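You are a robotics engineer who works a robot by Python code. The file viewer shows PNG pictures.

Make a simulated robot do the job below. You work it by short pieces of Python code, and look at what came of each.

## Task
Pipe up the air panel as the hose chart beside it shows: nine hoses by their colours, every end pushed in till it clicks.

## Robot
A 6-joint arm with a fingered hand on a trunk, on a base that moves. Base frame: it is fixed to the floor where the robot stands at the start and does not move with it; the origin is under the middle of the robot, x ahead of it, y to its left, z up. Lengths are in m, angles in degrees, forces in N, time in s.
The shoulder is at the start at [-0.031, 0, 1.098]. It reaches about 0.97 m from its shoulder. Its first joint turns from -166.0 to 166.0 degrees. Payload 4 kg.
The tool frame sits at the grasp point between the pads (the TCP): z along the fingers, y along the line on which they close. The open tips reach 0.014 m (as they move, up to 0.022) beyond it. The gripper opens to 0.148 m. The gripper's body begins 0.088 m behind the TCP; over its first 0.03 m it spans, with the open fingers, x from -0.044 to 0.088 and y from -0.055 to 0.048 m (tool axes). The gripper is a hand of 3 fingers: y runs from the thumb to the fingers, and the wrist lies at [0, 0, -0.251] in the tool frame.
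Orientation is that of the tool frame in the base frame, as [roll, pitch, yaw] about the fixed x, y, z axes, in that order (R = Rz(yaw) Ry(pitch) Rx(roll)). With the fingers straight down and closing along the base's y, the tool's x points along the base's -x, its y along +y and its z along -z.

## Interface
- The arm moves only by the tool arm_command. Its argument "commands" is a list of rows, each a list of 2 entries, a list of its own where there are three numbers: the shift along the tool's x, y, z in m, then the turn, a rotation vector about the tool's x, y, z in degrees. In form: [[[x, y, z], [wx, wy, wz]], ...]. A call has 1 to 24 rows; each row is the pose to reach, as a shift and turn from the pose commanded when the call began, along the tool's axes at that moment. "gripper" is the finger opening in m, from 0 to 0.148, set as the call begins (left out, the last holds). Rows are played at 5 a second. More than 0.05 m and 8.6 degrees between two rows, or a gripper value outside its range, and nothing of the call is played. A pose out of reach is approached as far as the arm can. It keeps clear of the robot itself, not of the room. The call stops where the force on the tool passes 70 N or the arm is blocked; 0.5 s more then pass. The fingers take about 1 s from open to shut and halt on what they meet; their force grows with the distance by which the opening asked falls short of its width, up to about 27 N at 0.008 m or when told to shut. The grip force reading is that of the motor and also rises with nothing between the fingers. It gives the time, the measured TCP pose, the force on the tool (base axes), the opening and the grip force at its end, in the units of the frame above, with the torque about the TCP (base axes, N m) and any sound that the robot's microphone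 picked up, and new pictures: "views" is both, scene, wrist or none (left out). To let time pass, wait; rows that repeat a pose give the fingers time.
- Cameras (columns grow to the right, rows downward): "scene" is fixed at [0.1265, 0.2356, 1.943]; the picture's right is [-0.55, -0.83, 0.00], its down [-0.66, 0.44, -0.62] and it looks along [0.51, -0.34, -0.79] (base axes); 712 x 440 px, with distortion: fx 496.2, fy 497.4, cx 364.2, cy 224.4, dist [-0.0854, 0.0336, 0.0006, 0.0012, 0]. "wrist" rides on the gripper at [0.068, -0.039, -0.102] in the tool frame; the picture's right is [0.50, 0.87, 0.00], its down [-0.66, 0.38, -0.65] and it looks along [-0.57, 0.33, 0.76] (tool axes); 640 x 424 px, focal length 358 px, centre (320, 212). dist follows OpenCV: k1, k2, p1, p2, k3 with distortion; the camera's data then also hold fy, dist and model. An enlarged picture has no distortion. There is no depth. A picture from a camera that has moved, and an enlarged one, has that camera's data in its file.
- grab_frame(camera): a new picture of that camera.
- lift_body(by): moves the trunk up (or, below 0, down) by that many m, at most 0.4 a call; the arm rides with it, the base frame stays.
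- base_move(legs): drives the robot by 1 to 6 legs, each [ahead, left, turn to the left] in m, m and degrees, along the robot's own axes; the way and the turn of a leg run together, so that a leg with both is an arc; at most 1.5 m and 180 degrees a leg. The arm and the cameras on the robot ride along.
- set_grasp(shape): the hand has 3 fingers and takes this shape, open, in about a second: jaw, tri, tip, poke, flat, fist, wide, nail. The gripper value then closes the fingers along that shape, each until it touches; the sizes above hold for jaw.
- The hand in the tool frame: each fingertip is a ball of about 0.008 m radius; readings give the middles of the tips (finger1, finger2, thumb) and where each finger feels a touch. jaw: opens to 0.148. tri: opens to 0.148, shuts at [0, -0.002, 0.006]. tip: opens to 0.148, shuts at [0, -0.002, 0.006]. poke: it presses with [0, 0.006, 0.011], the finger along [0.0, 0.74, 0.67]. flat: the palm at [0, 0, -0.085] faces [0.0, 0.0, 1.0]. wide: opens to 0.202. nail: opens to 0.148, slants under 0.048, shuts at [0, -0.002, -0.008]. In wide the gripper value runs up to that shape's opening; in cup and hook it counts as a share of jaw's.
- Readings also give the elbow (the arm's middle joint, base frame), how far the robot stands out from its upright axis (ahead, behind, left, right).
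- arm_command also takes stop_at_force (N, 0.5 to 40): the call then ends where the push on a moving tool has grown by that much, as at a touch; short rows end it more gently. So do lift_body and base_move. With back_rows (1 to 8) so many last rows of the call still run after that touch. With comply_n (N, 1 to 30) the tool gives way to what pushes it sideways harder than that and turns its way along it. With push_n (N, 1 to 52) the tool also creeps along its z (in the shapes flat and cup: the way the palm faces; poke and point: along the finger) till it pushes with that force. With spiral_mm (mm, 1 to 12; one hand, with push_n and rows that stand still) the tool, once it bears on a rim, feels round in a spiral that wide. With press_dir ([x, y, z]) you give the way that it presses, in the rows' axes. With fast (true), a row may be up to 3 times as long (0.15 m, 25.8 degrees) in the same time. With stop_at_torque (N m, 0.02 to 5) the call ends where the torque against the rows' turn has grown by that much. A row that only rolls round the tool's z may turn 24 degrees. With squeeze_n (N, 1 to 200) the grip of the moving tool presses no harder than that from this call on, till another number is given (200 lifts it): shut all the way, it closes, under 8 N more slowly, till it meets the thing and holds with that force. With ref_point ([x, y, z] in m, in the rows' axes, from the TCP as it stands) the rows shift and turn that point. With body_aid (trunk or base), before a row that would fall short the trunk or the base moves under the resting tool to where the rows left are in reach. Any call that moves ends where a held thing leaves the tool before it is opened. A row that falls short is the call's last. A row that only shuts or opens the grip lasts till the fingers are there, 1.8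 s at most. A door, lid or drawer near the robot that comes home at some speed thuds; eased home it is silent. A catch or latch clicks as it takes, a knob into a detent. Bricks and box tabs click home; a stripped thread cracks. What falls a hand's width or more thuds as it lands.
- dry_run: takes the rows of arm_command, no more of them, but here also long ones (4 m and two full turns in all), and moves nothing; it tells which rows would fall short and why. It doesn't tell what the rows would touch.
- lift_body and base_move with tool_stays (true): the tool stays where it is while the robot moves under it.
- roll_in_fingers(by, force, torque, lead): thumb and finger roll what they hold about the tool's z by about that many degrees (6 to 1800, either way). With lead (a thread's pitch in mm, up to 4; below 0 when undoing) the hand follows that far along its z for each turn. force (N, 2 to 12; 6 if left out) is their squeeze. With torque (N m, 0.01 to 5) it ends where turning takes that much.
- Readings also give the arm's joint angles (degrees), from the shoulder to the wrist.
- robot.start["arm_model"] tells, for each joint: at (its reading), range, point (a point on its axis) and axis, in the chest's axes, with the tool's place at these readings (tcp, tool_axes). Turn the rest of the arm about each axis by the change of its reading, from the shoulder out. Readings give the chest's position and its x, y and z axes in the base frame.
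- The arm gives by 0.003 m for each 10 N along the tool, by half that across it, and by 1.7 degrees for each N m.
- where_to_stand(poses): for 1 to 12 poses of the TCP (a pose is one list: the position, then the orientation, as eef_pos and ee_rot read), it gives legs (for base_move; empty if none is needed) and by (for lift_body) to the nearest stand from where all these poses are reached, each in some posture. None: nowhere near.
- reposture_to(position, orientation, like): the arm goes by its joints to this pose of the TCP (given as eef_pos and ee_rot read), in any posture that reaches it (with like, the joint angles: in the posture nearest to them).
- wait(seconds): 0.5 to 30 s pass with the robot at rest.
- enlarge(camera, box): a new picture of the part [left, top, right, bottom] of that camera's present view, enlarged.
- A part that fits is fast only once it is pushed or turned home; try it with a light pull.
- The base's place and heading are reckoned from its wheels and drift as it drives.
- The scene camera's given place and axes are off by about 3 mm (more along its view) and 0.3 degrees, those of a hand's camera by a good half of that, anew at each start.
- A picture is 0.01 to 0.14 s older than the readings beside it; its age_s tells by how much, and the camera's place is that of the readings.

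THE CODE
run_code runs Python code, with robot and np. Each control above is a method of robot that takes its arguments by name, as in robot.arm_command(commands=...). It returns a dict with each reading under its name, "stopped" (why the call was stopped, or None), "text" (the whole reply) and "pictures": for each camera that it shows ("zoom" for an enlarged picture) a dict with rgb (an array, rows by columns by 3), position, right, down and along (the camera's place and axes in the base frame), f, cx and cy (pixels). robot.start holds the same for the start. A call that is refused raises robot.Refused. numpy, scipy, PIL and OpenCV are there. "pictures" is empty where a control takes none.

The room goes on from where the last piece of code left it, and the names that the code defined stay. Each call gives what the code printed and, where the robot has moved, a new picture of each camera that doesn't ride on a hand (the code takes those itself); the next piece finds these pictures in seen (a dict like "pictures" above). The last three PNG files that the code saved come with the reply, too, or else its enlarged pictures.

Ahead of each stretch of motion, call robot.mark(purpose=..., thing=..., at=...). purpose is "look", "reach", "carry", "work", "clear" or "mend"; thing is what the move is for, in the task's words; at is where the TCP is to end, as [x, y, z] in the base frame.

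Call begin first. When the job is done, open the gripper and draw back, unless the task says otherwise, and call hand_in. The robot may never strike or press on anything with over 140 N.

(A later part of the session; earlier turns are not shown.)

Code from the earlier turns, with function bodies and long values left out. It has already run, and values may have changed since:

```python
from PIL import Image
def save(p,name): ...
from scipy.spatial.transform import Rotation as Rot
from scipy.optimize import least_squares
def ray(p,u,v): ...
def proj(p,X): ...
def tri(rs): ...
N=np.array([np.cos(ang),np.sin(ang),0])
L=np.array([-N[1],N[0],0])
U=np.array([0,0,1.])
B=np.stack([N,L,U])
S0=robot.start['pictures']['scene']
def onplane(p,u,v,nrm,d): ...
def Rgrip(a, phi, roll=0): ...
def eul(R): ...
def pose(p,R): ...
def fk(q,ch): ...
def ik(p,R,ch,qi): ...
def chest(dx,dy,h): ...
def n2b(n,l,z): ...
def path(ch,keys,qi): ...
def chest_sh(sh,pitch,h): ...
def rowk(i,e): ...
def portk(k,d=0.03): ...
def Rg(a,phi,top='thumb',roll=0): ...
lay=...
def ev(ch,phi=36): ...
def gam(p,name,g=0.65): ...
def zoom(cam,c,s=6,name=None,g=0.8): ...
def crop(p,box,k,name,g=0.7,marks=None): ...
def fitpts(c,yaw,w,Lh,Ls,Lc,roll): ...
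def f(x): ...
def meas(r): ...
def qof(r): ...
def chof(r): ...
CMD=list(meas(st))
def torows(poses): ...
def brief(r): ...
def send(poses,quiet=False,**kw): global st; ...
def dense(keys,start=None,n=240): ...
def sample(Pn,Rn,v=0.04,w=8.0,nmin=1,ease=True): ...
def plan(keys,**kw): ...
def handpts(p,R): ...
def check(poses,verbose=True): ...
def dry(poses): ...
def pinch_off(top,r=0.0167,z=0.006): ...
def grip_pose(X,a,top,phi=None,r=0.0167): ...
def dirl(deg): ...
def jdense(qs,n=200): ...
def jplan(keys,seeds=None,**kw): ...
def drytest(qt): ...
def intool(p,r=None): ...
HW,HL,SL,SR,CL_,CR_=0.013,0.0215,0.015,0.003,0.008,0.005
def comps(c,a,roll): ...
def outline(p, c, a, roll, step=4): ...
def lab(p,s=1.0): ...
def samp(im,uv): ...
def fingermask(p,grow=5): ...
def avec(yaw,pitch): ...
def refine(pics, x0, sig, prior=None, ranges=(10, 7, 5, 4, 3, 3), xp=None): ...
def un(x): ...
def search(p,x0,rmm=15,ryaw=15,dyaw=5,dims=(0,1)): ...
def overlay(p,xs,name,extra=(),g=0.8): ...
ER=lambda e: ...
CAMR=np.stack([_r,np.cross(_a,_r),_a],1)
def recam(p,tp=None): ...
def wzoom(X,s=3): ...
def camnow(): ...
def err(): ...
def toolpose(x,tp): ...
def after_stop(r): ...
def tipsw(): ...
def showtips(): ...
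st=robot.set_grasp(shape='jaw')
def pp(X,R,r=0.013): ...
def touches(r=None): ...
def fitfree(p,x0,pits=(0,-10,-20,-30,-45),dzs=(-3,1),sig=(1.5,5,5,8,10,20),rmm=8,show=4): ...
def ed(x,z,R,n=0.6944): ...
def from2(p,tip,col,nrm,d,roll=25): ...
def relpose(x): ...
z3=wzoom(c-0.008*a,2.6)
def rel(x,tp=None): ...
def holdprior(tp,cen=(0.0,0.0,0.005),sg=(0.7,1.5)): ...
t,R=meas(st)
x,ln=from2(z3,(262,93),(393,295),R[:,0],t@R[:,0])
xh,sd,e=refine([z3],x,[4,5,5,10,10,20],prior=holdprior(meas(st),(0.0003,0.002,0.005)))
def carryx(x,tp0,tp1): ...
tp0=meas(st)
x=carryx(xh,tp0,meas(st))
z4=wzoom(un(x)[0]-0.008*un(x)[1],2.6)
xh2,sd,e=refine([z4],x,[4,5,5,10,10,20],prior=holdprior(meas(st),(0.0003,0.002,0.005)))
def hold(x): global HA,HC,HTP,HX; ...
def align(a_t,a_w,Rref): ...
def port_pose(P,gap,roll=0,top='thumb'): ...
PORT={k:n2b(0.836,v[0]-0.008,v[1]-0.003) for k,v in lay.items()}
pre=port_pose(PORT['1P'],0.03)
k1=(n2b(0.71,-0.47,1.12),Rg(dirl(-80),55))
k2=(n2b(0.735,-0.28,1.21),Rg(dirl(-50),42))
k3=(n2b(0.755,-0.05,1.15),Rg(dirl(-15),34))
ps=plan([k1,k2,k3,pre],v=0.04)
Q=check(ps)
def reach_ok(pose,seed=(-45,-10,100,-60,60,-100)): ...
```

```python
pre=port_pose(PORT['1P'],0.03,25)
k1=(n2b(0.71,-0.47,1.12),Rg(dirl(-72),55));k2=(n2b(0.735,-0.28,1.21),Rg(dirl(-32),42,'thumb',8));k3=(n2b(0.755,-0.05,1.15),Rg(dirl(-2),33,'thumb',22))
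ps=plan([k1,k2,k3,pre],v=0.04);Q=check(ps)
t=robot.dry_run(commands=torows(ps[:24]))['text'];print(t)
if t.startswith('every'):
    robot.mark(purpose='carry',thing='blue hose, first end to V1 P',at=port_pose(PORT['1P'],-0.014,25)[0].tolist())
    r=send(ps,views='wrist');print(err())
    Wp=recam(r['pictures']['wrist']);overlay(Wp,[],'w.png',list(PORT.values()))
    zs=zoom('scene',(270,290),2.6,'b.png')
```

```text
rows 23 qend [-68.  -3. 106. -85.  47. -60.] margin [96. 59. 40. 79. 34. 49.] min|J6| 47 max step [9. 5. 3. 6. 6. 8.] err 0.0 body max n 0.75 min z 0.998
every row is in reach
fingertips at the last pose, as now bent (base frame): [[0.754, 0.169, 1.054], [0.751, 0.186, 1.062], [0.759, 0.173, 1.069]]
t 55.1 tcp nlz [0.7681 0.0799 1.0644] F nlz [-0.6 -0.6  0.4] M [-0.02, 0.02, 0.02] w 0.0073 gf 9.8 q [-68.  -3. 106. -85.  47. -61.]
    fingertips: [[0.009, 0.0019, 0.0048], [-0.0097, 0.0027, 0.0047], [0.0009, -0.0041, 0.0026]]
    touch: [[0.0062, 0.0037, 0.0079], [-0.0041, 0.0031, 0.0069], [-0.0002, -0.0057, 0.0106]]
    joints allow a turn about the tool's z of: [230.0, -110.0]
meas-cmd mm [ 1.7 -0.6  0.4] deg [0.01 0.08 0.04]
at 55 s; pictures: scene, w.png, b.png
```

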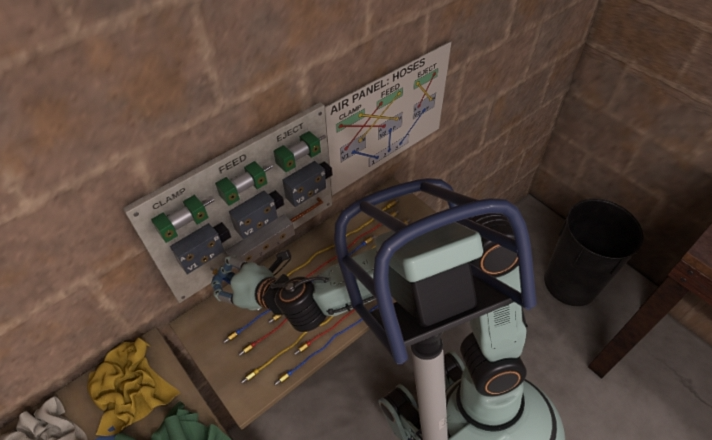

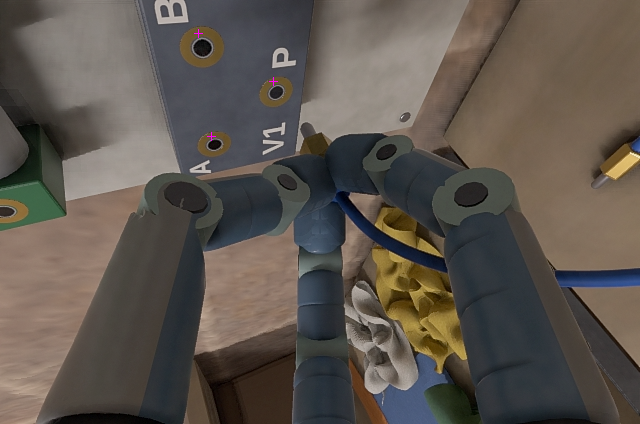

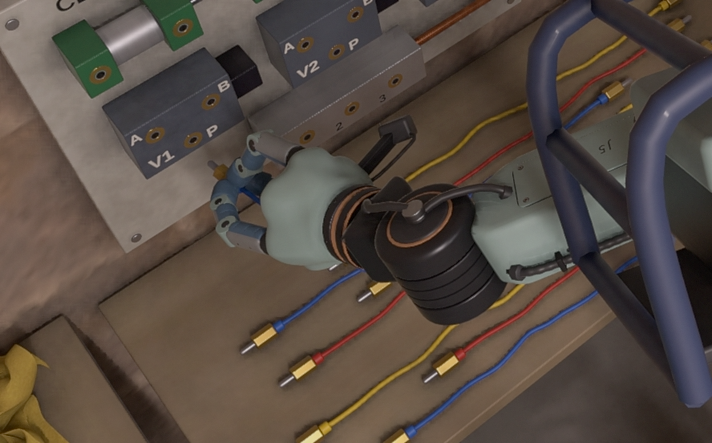

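```python
x=carryx(HX,HTP,meas(st));z4=wzoom(un(x)[0]-0.008*un(x)[1],2.8);gam(z4,'a.png',0.6)
def ringfit(p,X,rad=(0.0033,0.0078),rng=(12,8,5,3,3),free_n=False):
    im=lab(p,1.0);fm=fingermask(p,3);th=np.arange(0,360,7.5)*np.pi/180
    # start: darkest small disc inside a brass ring
    g=np.arange(-9,9.1,0.4)/1000;G=np.stack(np.meshgrid(g,g),-1).reshape(-1,2);Cs=X+G@B[1:]
    circ=np.cos(th[::3])[:,None]*L+np.sin(th[::3])[:,None]*U
    def at(r): return samp(im,proj(p,Cs[:,None]+r*circ[None]))
    sc=np.minimum(at(0.006)[...,2],30).mean(1)-np.abs(at(0.002)[...,2]).mean(1)-0.7*at(0.002)[...,0].mean(1)-0.5*np.minimum(at(0.0095)[...,2],30).mean(1)
    C=Cs[sc.argmax()];circ=np.cos(th)[:,None]*L+np.sin(th)[:,None]*U;r0=rad[1]
    for it in range(4):
        rs=r0+np.arange(-1.6,1.61,0.05)/1000
        uv=proj(p,C+rs[None,:,None]*circ[:,None]);b=samp(im,uv)[...,2];gr=b[:,:-6]-b[:,6:];k=gr.argmax(1);s=gr.max(1)
        q=uv[np.arange(len(k)),k+3];ok=(s>0.5*np.median(s))&(samp(fm,q)[:,0]<0.5)&(q>2).all(1)&(q[:,0]<p['rgb'].shape[1]-3)&(q[:,1]<p['rgb'].shape[0]-3)
        E=C+rs[k+3][:,None]*circ;E=E[ok]
        s=least_squares(lambda v:(np.linalg.norm(E-(C+v[0]/1000*L+v[1]/1000*U),axis=1)*1000-v[2]),[0,0,r0*1000],loss='soft_l1',f_scale=0.1)
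        C=C+s.x[0]/1000*L+s.x[1]/1000*U;r0=s.x[2]/1000
    return C,r0,np.std(s.fun),ok.sum()
OBS=[]
def seeports(names,s=5):
    out={}
    for k in names:
        z=wzoom(PORT[k],s);C,r0,sd,n=ringfit(z,PORT[k]);o=np.array(z['position']);d=(C-o)/np.linalg.norm(C-o)
        out[k]=(o,d,r0/np.linalg.norm(C-o),z);print(k,np.round(B@C*1000,1),'r',round(r0*1000,2),'sd',round(sd,2),n)
        if sd<0.2 and n>20: OBS.append(dict(k=k,tcp=z['tcp'],given=z['given'],dc=CAMR.T@z['tcp'][1].T@d,ang=out[k][2]))
    return out
sp1=seeports(['1A','1B','1P'])
gam(sp1['1P'][3],'b.png')
```

```text
1A [ 836.   113.5 1089.4] r 8.35 sd 0.03 48
1B [ 836.    62.3 1089.3] r 8.37 sd 0.02 48
1P [ 836.    88.  1057.7] r 8.38 sd 0.03 48
at 55 s; pictures: a.png, b.png
```

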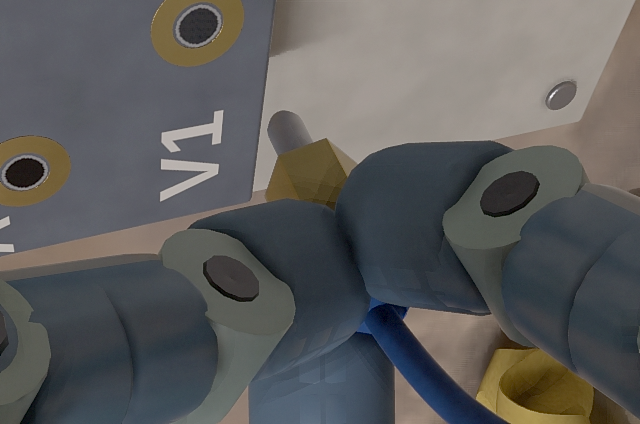

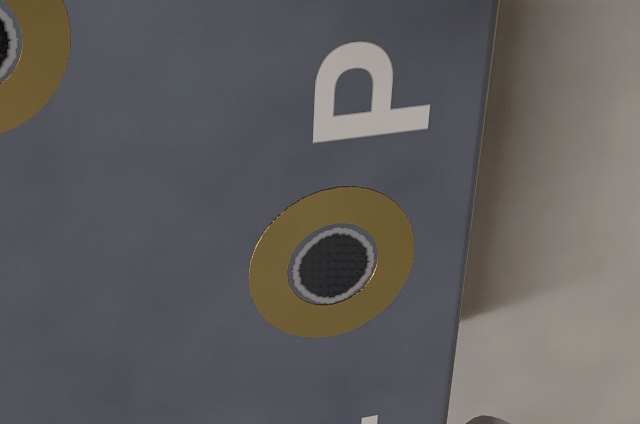

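```python
t,R=meas(st)
zs=zoom('scene',proj(S0,un(x)[0]),6);crop(zs,(256,140,456,300),4,'b.png')
for dx in(-0.002,0,0.002):
    x,ln=from2(z4,(281,121),(378,312),R[:,0],t@R[:,0]+dx,roll=0)
    res=[]
    for ro in (0,15,30,45):
        x[5]=ro;res.append(refine([z4],x,[4,5,5,10,10,10],prior=holdprior(meas(st),(0.0003,0.002,0.005),(1,4))))
    xh,sd,e=min(res,key=lambda b:b[2]);print(round(ln,4),np.round(xh,1),np.round(sd,1),round(e,3),rel(xh))
overlay(z4,[xh],'a.png',tipsw(),0.6)
```

```text
0.0421 [ 796.    86.3 1055.2    8.1   -7.6   13.6] [0.8 0.8 0.4 0.6 0.6 2.1] 0.055 front [-1.2 -4.1 29.7] tip [-1.9 -9.  43.9] axis [-0.047 -0.327  0.944] off 19.3
0.0409 [ 795.3   85.7 1055.5    8.4   -7.5   14.1] [0.7 0.8 0.4 0.6 0.5 2.1] 0.069 front [-0.8 -4.3 28.9] tip [-1.6 -9.2 43. ] axis [-0.051 -0.327  0.944] off 19.3
0.0397 [ 795.    85.4 1055.7    8.5   -7.5   13.8] [0.7 0.7 0.4 0.6 0.5 2.1] 0.104 front [-0.6 -4.4 28.5] tip [-1.4 -9.3 42.6] axis [-0.053 -0.327  0.944] off 19.3
at 55 s; pictures: b.png, a.png
```

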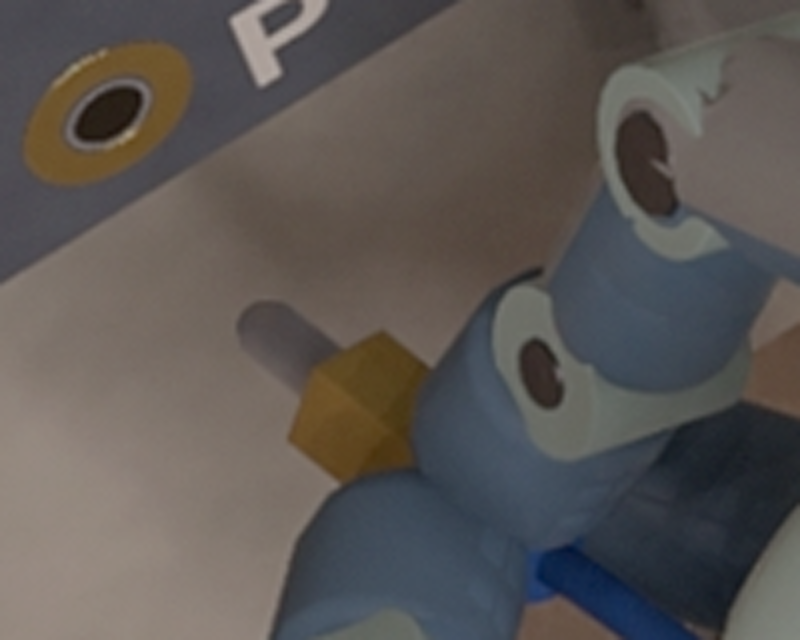

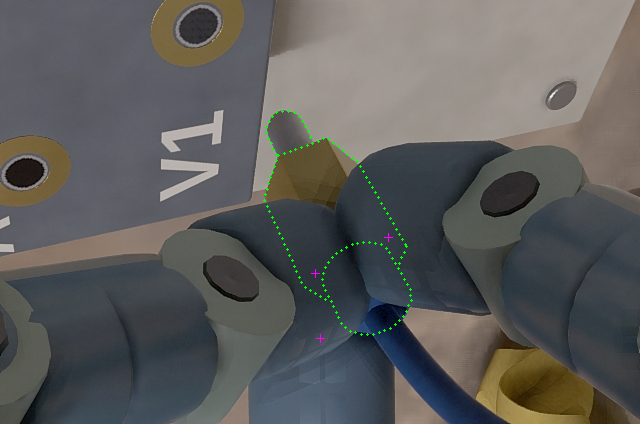

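```python
RR=0.0085
def portfrom(o,d,ang): return o+d*RR/ang
for k,v in sp1.items():
    PORT[k]=portfrom(*v[:3]);print(k,np.round(B@PORT[k]*1000,1))
dP=PORT['1P']-n2b(0.836,lay['1P'][0]-0.008,lay['1P'][1]-0.003)
for k in PORT:
    if k not in sp1: PORT[k]=PORT[k]+dP
def scenetie(z,k):
    C,r0,sd,n=ringfit(z,PORT[k]);q=dict(z);q['position']=np.array(z['position'])+PORT[k]-C;return q,PORT[k]-C,sd,n
zs=zoom('scene',proj(S0,un(xh)[0]+0.018*N),6)
zs2,dS,sd,n=scenetie(zs,'1P');print(B@dS,sd,n)
z4=wzoom(un(xh)[0]-0.006*un(xh)[1],3.2)
xj,sd,e=refine([z4,zs2],xh,[4,5,5,10,10,10]);print(np.round(xj,1),np.round(sd,2),e,rel(xj))
overlay(z4,[xj],'a.png',tipsw(),0.6);overlay(zs2,[xj],'b.png',tipsw()+[PORT['1P']],0.6)
```

```text
1A [ 838.5  115.9 1089. ]
1B [ 838.2   63.6 1088.9]
1P [ 837.9   89.6 1056.9]
[ 0.     -0.0011  0.0063] 0.1649579330078151 48
[ 797.5   87.9 1054.4    7.6   -7.7   13.8] [0.22 0.21 0.14 0.44 0.46 1.63] 0.03337160814529401 front [-2.2 -3.6 31.8] tip [-2.8 -8.6 46. ] axis [-0.037 -0.329  0.943] off 19.4
at 55 s; pictures: a.png, b.png
```

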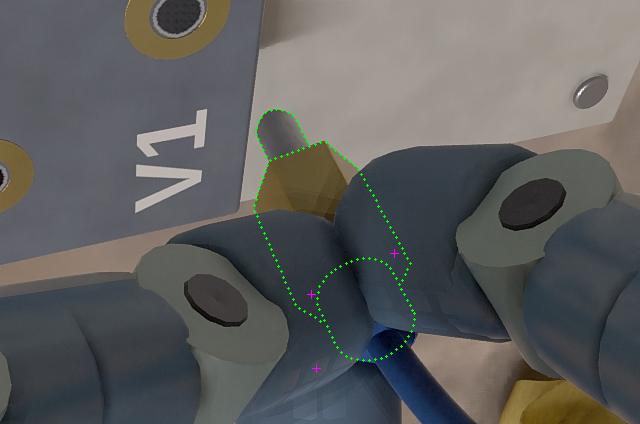

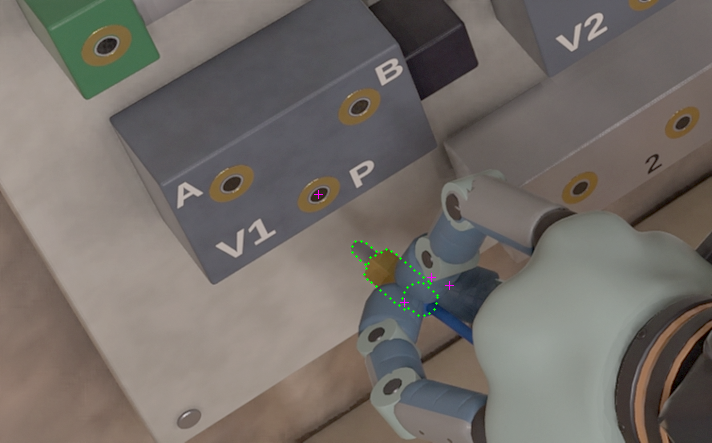

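```python
hold(xj)
def aim(P,gap):
    t,R=meas(st);R2=align(HA,N,R);p2=P-gap*N-R2@(HC+SL*HA)
    M=R2@R.T
    return (CMD[0]+p2-t,M@CMD[1])
def look_port(k,scene=True,others=(),sig=(2,2,2,4,4,8),name='a.png',ret=False):
    x=carryx(HX,HTP,meas(st));c,a,_=un(x)
    o=seeports([k]+list(others));P=portfrom(*o[k][:3]);PORT[k]=P
    z=wzoom(c+0.002*a,3.2);pics=[z]
    if scene:
        zs=zoom('scene',proj(S0,P-0.012*N),6);zs2,dS,sd,n=scenetie(zs,k)
        if sd<0.3 and n>20 and np.linalg.norm(dS-DS)<0.004: pics.append(zs2)
        else: print('scene tie refused',B@dS,sd,n)
    xj,sd,e=refine(pics,x,sig);hold(xj);c,a,_=un(xj)
    print('port',np.round(B@P*1000,1),'tip-port',np.round(B@(c+SL*a-P)*1000,1),'yaw,pitch',np.round(xj[3:5],1),'sd',np.round(sd,1),'e',round(e,3));print(rel(xj))
    overlay(z,[xj],name,[P],0.65)
    if len(pics)>1: 
        overlay(zs2,[xj],'tmp.png',[P],0.65);im=Image.open('tmp.png').crop((216,121,496,321)).resize((594,424),Image.BICUBIC);import os;os.remove('tmp.png')
        both=Image.new('RGB',(1234,424));both.paste(Image.open(name),(0,0));both.paste(im,(640,0));both.save(name)
DS=dS
r=send(plan([aim(PORT['1P'],0.005)],v=0.012,w=6));print(err())
look_port('1P')
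```

```text
t 56.3 tcp nlz [0.7865 0.0866 1.0637] F nlz [-0.  -0.4  0.2] M [0.04, 0.0, 0.03] w 0.0073 gf 10.0 q [-69.   3. 105. -96.  57. -48.]
    fingertips: [[0.009, 0.0019, 0.0048], [-0.0097, 0.0027, 0.0047], [0.0009, -0.0041, 0.0026]]
    touch: [[0.0065, 0.003, 0.008], [-0.0044, 0.0031, 0.0063], [-0.0008, -0.004, 0.0104]]
    joints allow a turn about the tool's z of: [220.0, -120.0]
meas-cmd mm [1.6 0.4 1.2] deg [ 0.16 -0.14  0.03]
1P [ 837.9   90.4 1057. ] r 8.44 sd 0.03 42
port [ 838.9   91.  1056.7] tip-port [-5.7 -0.3  1.2] yaw,pitch [-0.   0.5] sd [0.3 0.2 0.1 0.5 0.5 1.6] e 0.032
front [-2.3 -3.6 32.1] tip [-2.9 -8.6 46.3] axis [-0.039 -0.334  0.942] off 19.6
at 56 s; pictures: scene, a.png
```

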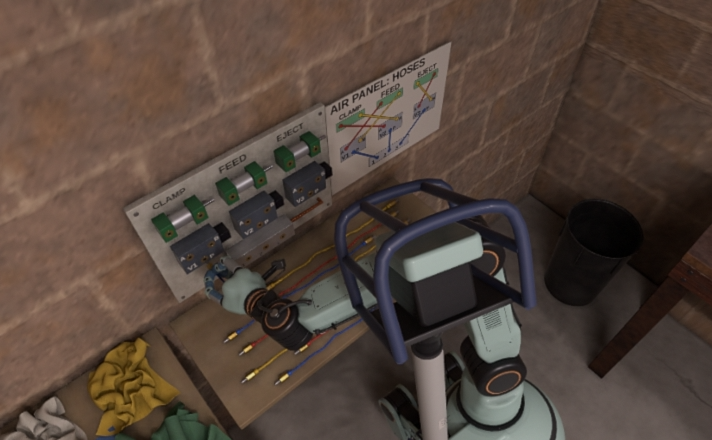

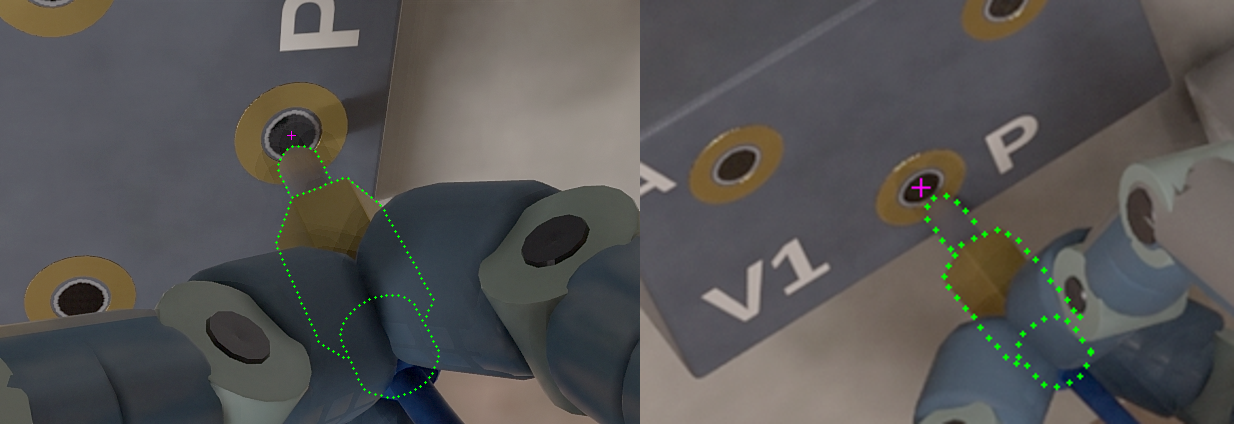

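```python
def depth(P):
    t,R=meas(st);return np.round(B@(t+R@(HC+SL*HA)-P)*1000,1)
P=PORT['1P'];p0,Rr=aim(P,0.0)
robot.mark(purpose='work',thing='blue hose into V1 P',at=(p0+0.015*N).tolist())
r=send([(p0+d/1000*N,Rr) for d in (-3,-1,1,3,5,7,9,11,13,15,17)],stop_at_force=8);print('tip',depth(P))
z=wzoom(P-0.008*N,3.2);gam(z,'a.png',0.65)
```

```text
t 58.8 tcp nlz [0.7988 0.086  1.0615] F nlz [-3.3  1.   1.4] M [0.04, 0.03, 0.11] w 0.0036 gf 5.8 q [-68.   4. 103. -96.  55. -49.]
    fingertips: [[0.009, 0.0019, 0.0048], [-0.0091, 0.004, 0.0068], [0.0, -0.0042, 0.0031]]
    touch: [[0.0053, 0.0025, 0.0064], [-0.0063, 0.0043, 0.0118], [-0.0023, -0.0007, 0.0089]]
    joints allow a turn about the tool's z of: [220.0, -120.0]
    stopped in row 10: the force on the tool changed by as much as was asked; the commanded pose now lies on the row's line, as far along as the tool got
tip [ 6.4 -0.6 -1.6]
at 59 s; pictures: scene, a.png
```

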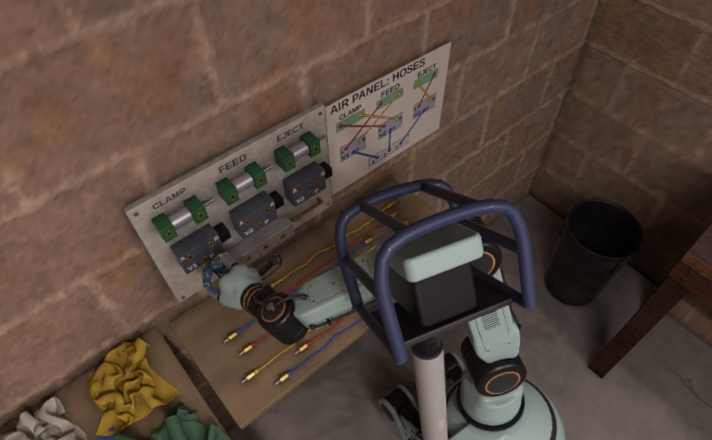

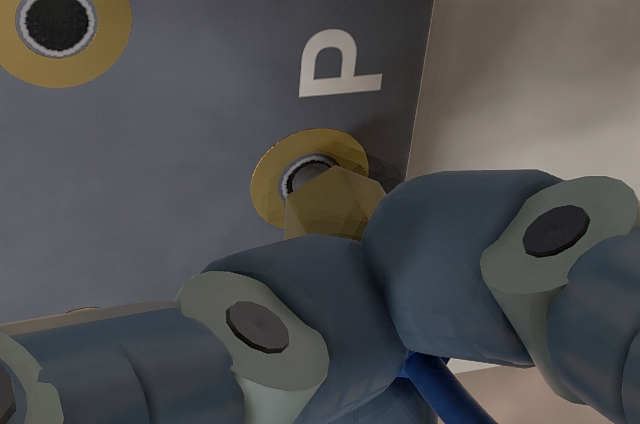

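```python
x=carryx(HX,HTP,meas(st));print(np.round(x,1))
def portprior(P,s=0.3):
    def f(x):
        c,a,_=un(x);p=c+a*((P-c)@N)/(a@N);return (B@(p-P))[1:]*1000/s
    return f
zs=zoom('scene',proj(S0,P-0.012*N),6);zs2=dict(zs);zs2['position']=zs['position']+DS
xj,sd,e=refine([z,zs2],x,[3,3,3,8,8,10],prior=portprior(P));print(np.round(xj,1),np.round(sd,1),e,rel(xj),'gap',(P-un(xj)[0])@N)
overlay(z,[xj],'a.png',[P],0.65);overlay(zs2,[xj],'b.png',[P],0.6)
Image.open('b.png').crop((216,121,496,321)).resize((840,600),Image.BICUBIC).save('b.png')
```

```text
[ 830.3   90.3 1055.2    0.2   -0.2   13.2]
[ 830.9   90.6 1055.8    1.1    5.8    1.3] [0.3 0.2 0.1 0.6 0.7 2. ] 0.11192273895468803 front [-2.9 -4.2 32.6] tip [ -4.3 -10.5  46.2] axis [-0.096 -0.414  0.905] off 25.2 gap 0.007910456663808229
at 59 s; pictures: a.png, b.png
```

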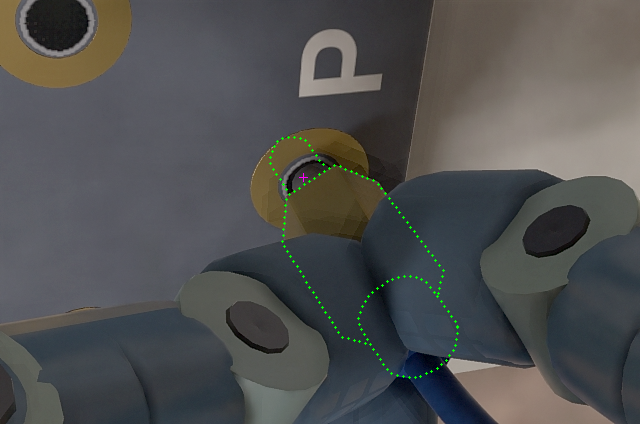

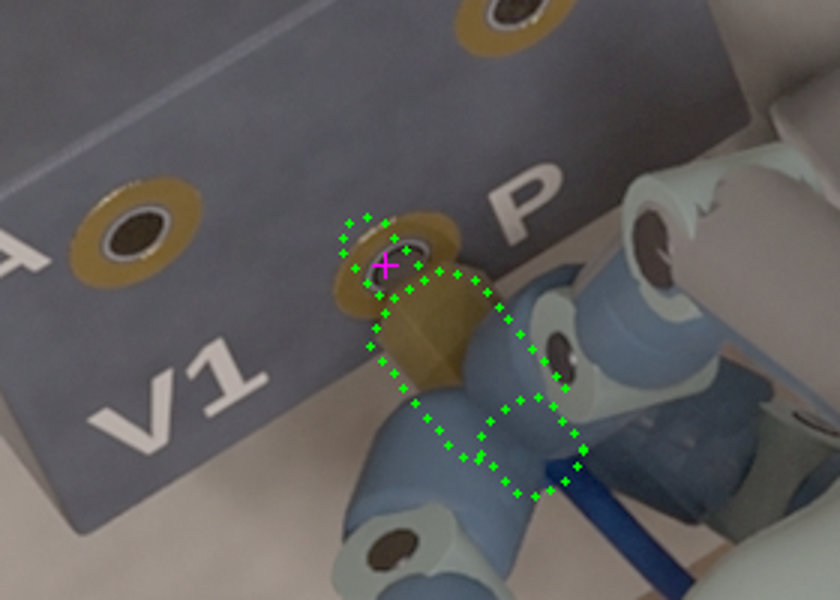

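```python
p0,Rr=CMD[0]+0.0012*U+0.0004*L,CMD[1].copy()
r=send([(p0+d/1000*N,Rr) for d in (1,3,5,7,9,11,13,15,17)],stop_at_force=20,gripper=0.0,squeeze_n=12);print('tip',depth(P))
z=wzoom(P-0.008*N,3.2);gam(z,'a.png',0.65)
zs=zoom('scene',proj(S0,P-0.012*N),6);crop(zs,(216,121,496,321),3,'b.png',0.6)
```

```text
t 60.8 tcp nlz [0.8065 0.0864 1.0644] F nlz [-21.1   0.1   0.3] M [-0.03, 0.17, 0.13] w 0.0035 gf 11.7 q [-66.   4. 102. -95.  53. -51.]
    fingertips: [[0.0101, 0.002, 0.0058], [-0.0079, 0.0048, 0.0053], [0.0001, -0.002, 0.0022]]
    touch: [[0.0081, 0.0054, 0.013], [-0.0055, 0.0045, 0.0121], [0.0029, -0.0021, 0.0097]]
    joints allow a turn about the tool's z of: [220.0, -120.0]
    heard: snap
tip [14.1 -0.1  1.1]
at 61 s; pictures: scene, a.png, b.png
```

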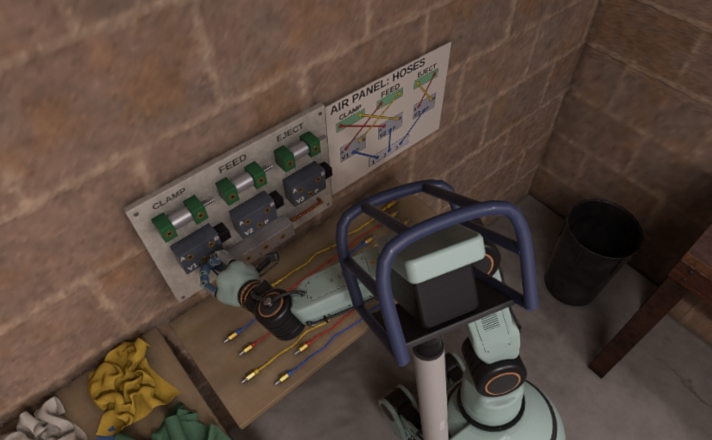

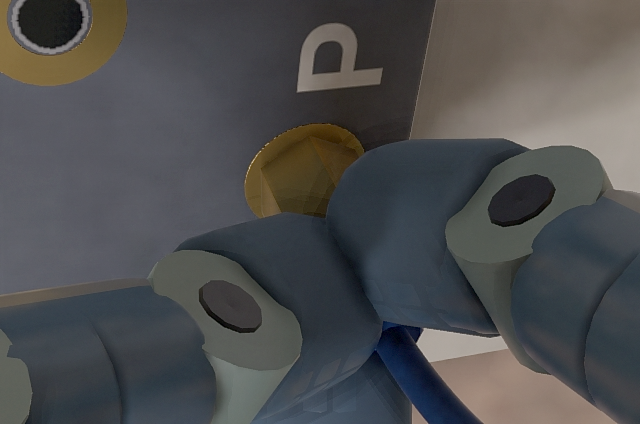

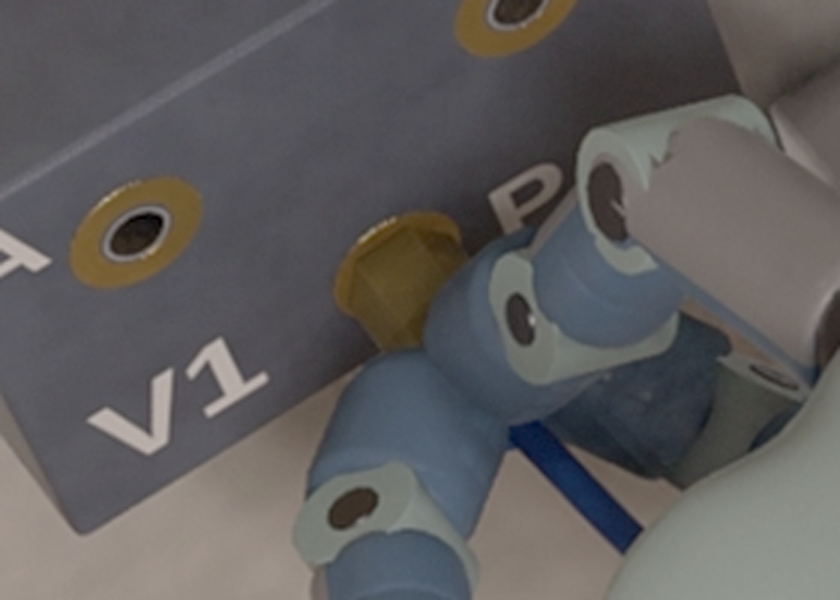

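```python
t,R=meas(st);print(B@(CMD[0]-t))
pb=CMD[0]-N*((CMD[0]-t)@N)
r=send([(pb+0.003*N,CMD[1]),(pb-0.003*N,CMD[1]),(pb-0.0035*N,CMD[1])],stop_at_force=30);print('tip',depth(P))
z=wzoom(P-0.008*N,3.2);gam(z,'a.png',0.65)
```

```text
[ 0.0093  0.0001 -0.0017]
t 61.8 tcp nlz [0.8061 0.0852 1.0637] F nlz [1.9 2.  1.8] M [0.04, -0.03, 0.06] w 0.0028 gf 11.3 q [-67.   4. 103. -96.  54. -50.]
    fingertips: [[0.0098, 0.0011, 0.0068], [-0.0085, 0.0037, 0.0062], [-0.0003, -0.0028, 0.003]]
    touch: [[0.0061, 0.0041, 0.012], [-0.0067, 0.0055, 0.0133], [0.0, -0.0031, 0.0117]]
    joints allow a turn about the tool's z of: [220.0, -120.0]
tip [13.8 -1.5  0.7]
at 62 s; pictures: scene, a.png
```

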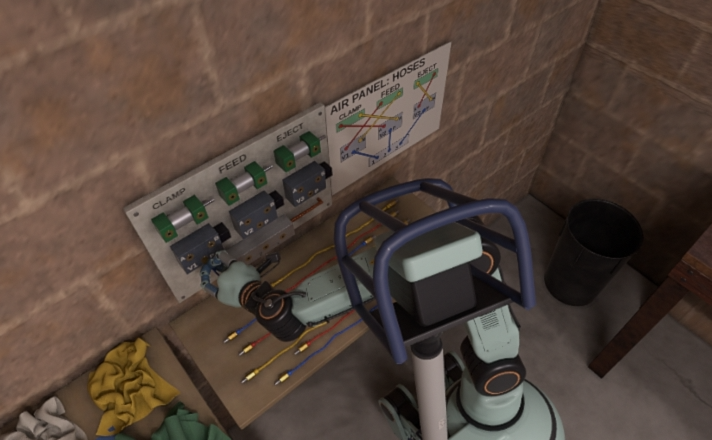

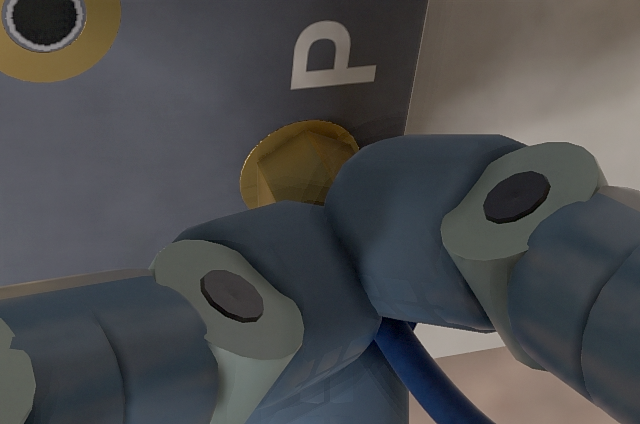

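```python
DONE=['1P']
t,R=meas(st);wv=-R[:,1]-N*(-R[:,1]@N);wv/=np.linalg.norm(wv)
k1=(CMD[0]-0.018*N+0.022*wv,CMD[1])
k2=(n2b(0.745,-0.06,1.13),Rg(dirl(-25),52,'thumb',10))
ps=[tuple(CMD)]+plan([k1,k2],v=0.03);check(ps)
t=robot.dry_run(commands=torows(ps[:24]))['text'];print(t)
if t.startswith('every'):
    robot.mark(purpose='clear',thing='blue hose, first end',at=k2[0].tolist())
    r=send(ps,gripper=0.03,views='wrist');print(err())
    Wp=recam(r['pictures']['wrist']);gam(Wp,'w.png',0.7)
    zs=zoom('scene',(270,290),2.6,'b.png')
```

```text
rows 9 qend [-64.  -6.  83. -49.  81. -96.] margin [93. 77. 42. 68. 34. 76.] min|J6| 54 max step [3. 3. 5. 9. 6. 9.] err 0.0 body max n 0.736 min z 1.046
every row is in reach
fingertips at the last pose, as now bent (base frame): [[0.748, 0.024, 1.123], [0.752, 0.042, 1.125], [0.752, 0.032, 1.13]]
t 64.7 tcp nlz [ 0.7452 -0.0606  1.1305] F nlz [-0.3  0.4  0.6] M [0.0, 0.02, 0.04] w 0.0291 gf 0.1 q [-64.  -6.  83. -48.  81. -96.]
    fingertips: [[0.0197, 0.0113, 0.0063], [-0.0198, 0.0116, 0.0063], [0.0004, -0.0242, 0.0061]]
    joints allow a turn about the tool's z of: [260.0, -70.0]
meas-cmd mm [ 0.2 -0.6  0.5] deg [ 0.09 -0.04 -0.04]
at 65 s; pictures: scene, w.png, b.png
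```

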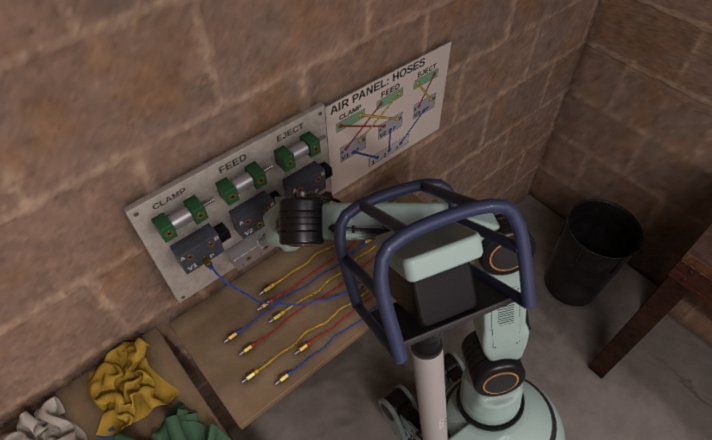

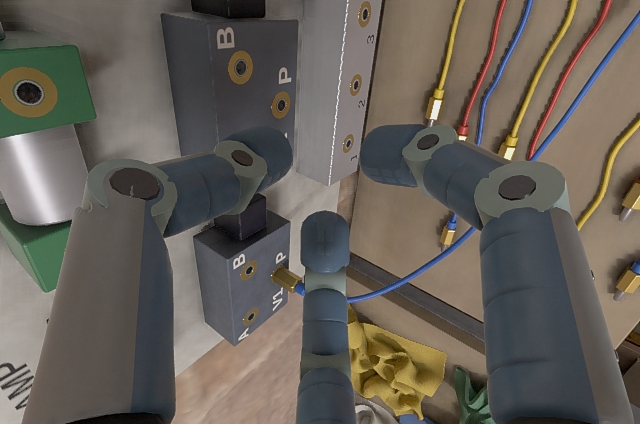

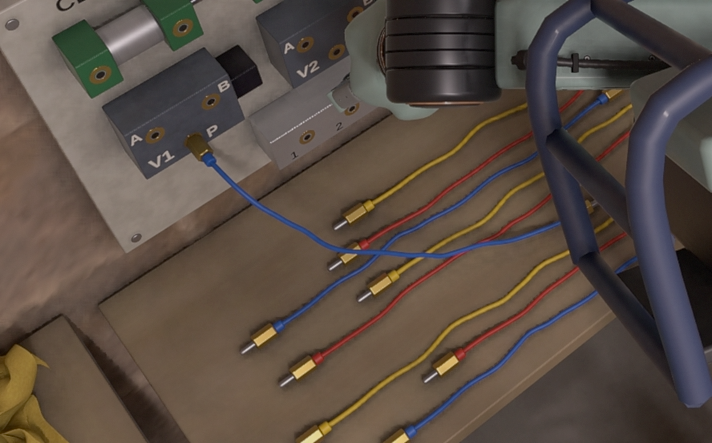

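```python
zs=zoom('scene',(355,285),6,'a.png',0.6)
spx=seeports(['2B','2P','M1','M2','M3','FR'])
for k,v in spx.items():
    PORT[k]=portfrom(*v[:3]);print(k,np.round(B@PORT[k]*1000,1))
S1=dict(S0);S1['position']=S0['position']+DS
for z in(0.847,0.87): print(B@onplane(S1,361,284,U,z),B@onplane(S1,340,293,U,z))
```

```text
2B [ 837.9  -81.1 1086.6] r 8.51 sd 0.04 48
2P [ 837.9  -55.  1054.6] r 8.51 sd 0.06 48
M1 [837.9  -4.5 967.5] r 8.51 sd 0.11 48
M2 [837.9 -54.6 967. ] r 8.52 sd 0.1 48
M3 [ 837.9 -104.8  966.5] r 8.54 sd 0.09 48
FR [ 837.9  -83.5 1183. ] r 8.46 sd 0.03 42
2B [ 837.7  -81.2 1086.8]
2P [ 837.7  -55.1 1054.9]
M1 [837.8  -4.7 967.8]
M2 [837.6 -54.7 967.5]
M3 [ 837.3 -104.9  967.6]
FR [ 838.6  -83.3 1182.9]
[ 0.6654 -0.2112  0.847 ] [ 0.68   -0.1533  0.847 ]
[ 0.6547 -0.2022  0.87  ] [ 0.669  -0.1455  0.87  ]
at 65 s; pictures: a.png
```

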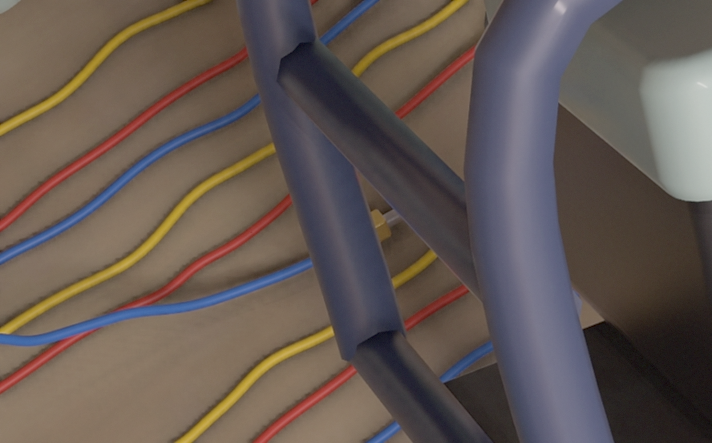

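```python
c=n2b(0.666,-0.217,0.847);a=dirl(-102)
Rs=Rg(dirl(-96),48)
pg,_=pp(c-0.018*a+0.003*U,Rs,0.0145)
look=(pg-0.05*Rs[:,2]+0.005*U,Rs)
ps=plan([(n2b(0.70,-0.13,1.02),Rg(dirl(-70),55)),look],v=0.035);Q=check(ps)
t=robot.dry_run(commands=torows(ps[:24]))['text'];print(t)
if t.startswith('every'):
    robot.mark(purpose='reach',thing='blue hose, second end',at=pg.tolist())
    r=send(ps,gripper=0.026,views='wrist');print(err())
    Wp=recam(r['pictures']['wrist']);gam(Wp,'w.png',0.7)
    z1=wzoom(c-0.008*a,3);sc,x=search(z1,[666,-217,847,-102,0,30],14,15,3);print(sc,x)
    res=[refine([z1],[*x[:5],ro],[8,8,5,10,10,10]) for ro in(0,15,30,45)];xf,sd,e=min(res,key=lambda b:b[2]);print(np.round(xf,1),np.round(sd,1),e)
    overlay(z1,[xf],'a.png',tipsw())
```

```text
rows 11 qend [-48.  10.  99. -36.  97. -33.] margin [100.  78.  48. 116.  15.  76.] min|J6| 81 max step [2. 2. 3. 2. 5. 7.] err 0.0 body max n 0.746 min z 0.935
every row is in reach
fingertips at the last pose, as now bent (base frame): [[0.67, -0.079, 0.89], [0.71, -0.077, 0.889], [0.69, -0.104, 0.913]]
t 67.4 tcp nlz [ 0.6727 -0.1686  0.9001] F nlz [-0.1 -0.9  0.2] M [-0.02, -0.01, 0.0] w 0.0265 gf 0.1 q [-48.  10.  99. -36.  97. -33.]
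    fingertips: [[0.0173, 0.0098, 0.0061], [-0.0193, 0.011, 0.0063], [-0.0006, -0.0209, 0.0062]]
    joints allow a turn about the tool's z of: [200.0, -140.0]
meas-cmd mm [-0.4 -1.1 -1.4] deg [ 0.01  0.1  -0.24]
5.148451 [ 664.2271 -204.131   847.      -96.        0.       30.    ]
[ 664.9 -204.2  846.4  -98.7    0.3   -5.1] [0.9 1.5 2.6 1.  2.2 2. ] 0.005072678021792483
at 67 s; pictures: scene, w.png, a.png
```

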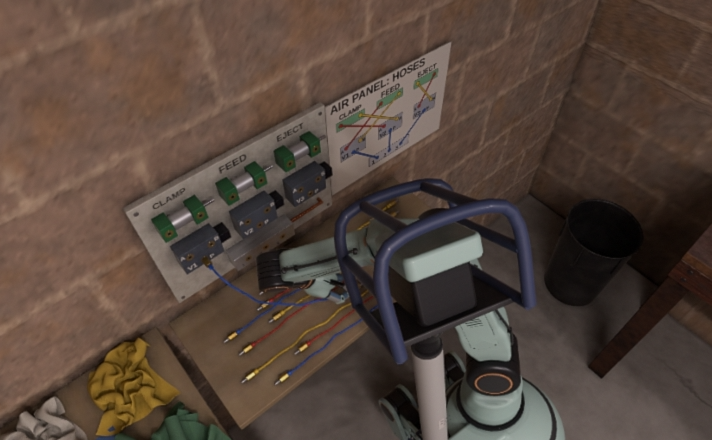

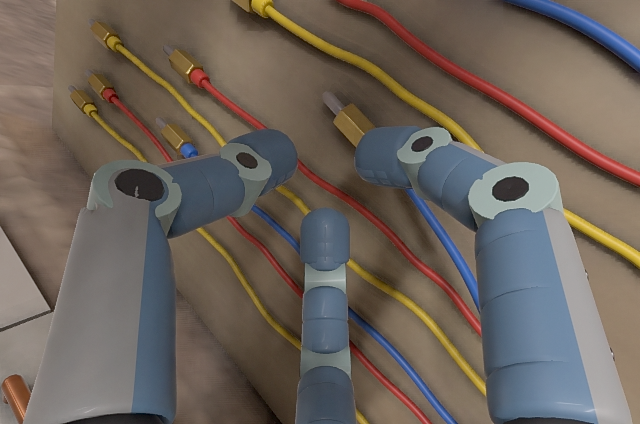

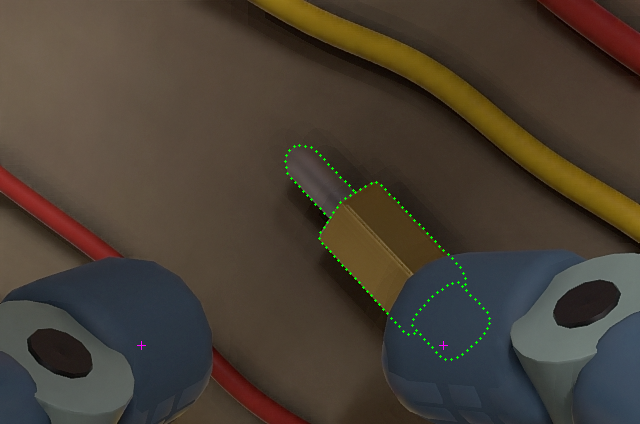

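```python
def hosesec(p,uv,dirn,half=45):
    im=lab(p,0.8);d=np.array(dirn,float);d/=np.linalg.norm(d);uv=np.array(uv,float)
    for it in range(3):
        n=np.array([-d[1],d[0]]);ts=np.arange(-12,13,3.);ss=np.arange(-half,half+.1,0.25)
        pr=samp(im,uv+ts[:,None,None]*d+ss[None,:,None]*n)
        # hue-like measure, insensitive to shading
        ch=pr[...,1:]/(pr[...,:1]+11);mid=len(ss)//2
        ref=ch[:,mid-12:mid+12].mean((0,1));bg=0.5*(ch[:,:8].mean((0,1))+ch[:,-8:].mean((0,1)))
        v=(ch-bg)@(ref-bg)/((ref-bg)@(ref-bg));E=[]
        for row in v:
            i=mid
            while i>0 and row[i]>0.5:i-=1
            j=mid
            while j<len(ss)-1 and row[j]>0.5:j+=1
            E.append((ss[i]+0.25*(0.5-row[i])/(row[i+1]-row[i]+1e-9),ss[j]-0.25*(0.5-row[j])/(row[j-1]-row[j]+1e-9)))
        E=np.array(E);k=np.polyfit(ts,E.mean(1),1);uv=uv+k[1]*n;e=np.median(E-np.polyval(k,ts)[:,None],0);d=d+k[0]*n;d/=np.linalg.norm(d)
    n=np.array([-d[1],d[0]]);o,r0=ray(p,*uv);rt=ray(p,*(uv+5*d))[1];nn=np.cross(r0,rt);nn/=np.linalg.norm(nn)
    ang=abs((ray(p,*(uv+e[1]*n))[1]-ray(p,*(uv+e[0]*n))[1])@nn)
    return o,r0,ang,uv,d
def w2z(z,uv,wide=None):
    cam=camnow();return proj(z,cam['position']+0.15*ray(cam,*uv)[1])
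zh=recam(zoom('wrist',(445,245),3,'a.png'))
for uv,d in [((418,201),(1,1.3)),((433,222),(1,1.5)),((448,246),(1,1.6)),((463,272),(1,1.8))]:
    o,r0,ang,u2,_=hosesec(zh,w2z(zh,uv),d,40);print(u2,[np.round(B@(o+r0*D/ang)*1000,1) for D in(0.0045,)],'dia if on shelf',ang*(0.8423-o[2])/r0[2])
for uv,d in [((390,245),(1,1)),((420,280),(1,1.1))]:
    o,r0,ang,u2,_=hosesec(zh,w2z(zh,uv),d,30);print('red',u2,'dia if on shelf',ang*(0.8423-o[2])/r0[2])
```

```text
[239.1521  80.8781] [array([ 692.2, -155.3,  807.1])] dia if on shelf 0.0036937225131282014
[284.6299 143.0396] [array([ 682.1, -138.3,  839.6])] dia if on shelf 0.004424644246530452
[332.3526 212.8725] [array([ 684.9, -125.8,  842.3])] dia if on shelf 0.004499466802460544
[379.2059 289.5807] [array([ 688.4, -113.3,  845.1])] dia if on shelf 0.004579378572399562
red [104.8392 236.5771] dia if on shelf 0.001139234402923447
red [218.9106 337.6529] dia if on shelf 0.005718591133792342
at 67 s; pictures: a.png
```

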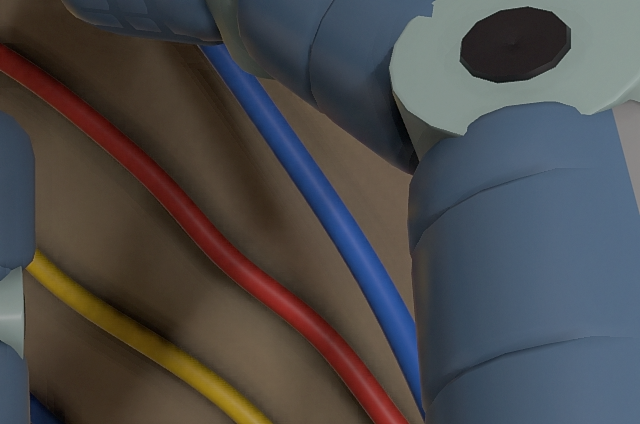

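```python
ds=[]
for uv,d in [((60,102),(1,.8)),((130,162),(1,1)),((215,243),(1,1)),((290,300),(1,.8)),((345,362),(1,1.3))]:
    o,r0,ang,u2,_=hosesec(zh,uv,d,28);ds.append(ang*(0.842-o[2])/r0[2]);print('red',u2,ds[-1])
HD=np.median(ds)
for uv,d in [((262,110),(1,1.4)),((285,143),(1,1.5)),((332,213),(1,1.6)),((379,290),(1,1.8)),((398,325),(1,1.8))]:
    o,r0,ang,u2,_=hosesec(zh,uv,d,24);print(u2,np.round(B@(o+r0*HD/ang)*1000,1))
```

```text
red [62.24   99.1991] 0.003948206436162459
red [133.4346 158.5647] 0.0041174208129532335
red [214.0796 243.9208] 0.004262024055014792
red [286.3847 304.5191] 0.004296893417716634
red [345.3737 361.713 ] 0.004293232204520825
[261.7846 110.1539] [ 677.6 -143.6  845.6]
[284.7307 143.1796] [ 678.6 -137.6  847.7]
[332.3077 212.8079] [ 681.1 -125.7  850.5]
[379.3345 289.8142] [ 683.9 -113.9  854.3]
[397.9033 325.0509] [ 686.6 -108.7  853.5]
at 67 s; pictures: none, as the robot has not moved
```

```python
zh_prev=zh;Wp_prev=Wp
Rs=Rg(dirl(-100),48)
Hs=n2b(0.686,-0.088,0.868)
ps=plan([(Hs-0.006*Rs[:,2]+0.012*U,Rs)],v=0.03);check(ps)
robot.mark(purpose='reach',thing='blue hose, second end',at=(Hs-0.006*Rs[:,2]).tolist())
r=send(ps,gripper=0.03,views='wrist');print(err())
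Wp=recam(r['pictures']['wrist']);gam(Wp,'w.png',0.7)
zh=wzoom(Hs,2.2);overlay(zh,[xf],'a.png',tipsw()+[Hs])
zs=zoom('scene',(290,290),4,'b.png',0.7)
```

```text
rows 4 qend [-53.  22.  84. -32. 103. -28.] margin [111.  94.  48. 128.  12. 139.] min|J6| 97 max step [2. 4. 5. 1. 2. 2.] err 0.0 body max n 0.771 min z 0.918
t 68.5 tcp nlz [ 0.6873 -0.084   0.8842] F nlz [0.2 0.8 0. ] M [-0.01, -0.02, -0.01] w 0.0299 gf 0.2 q [-53.  22.  84. -32. 103. -28.]
    fingertips: [[0.0202, 0.0117, 0.0059], [-0.0201, 0.0123, 0.0055], [-0.0002, -0.0231, 0.0064]]
    joints allow a turn about the tool's z of: [200.0, -140.0]
meas-cmd mm [ 0.6  0.  -0.3] deg [-0.3   0.05 -0.04]
at 68 s; pictures: scene, w.png, a.png, b.png
```

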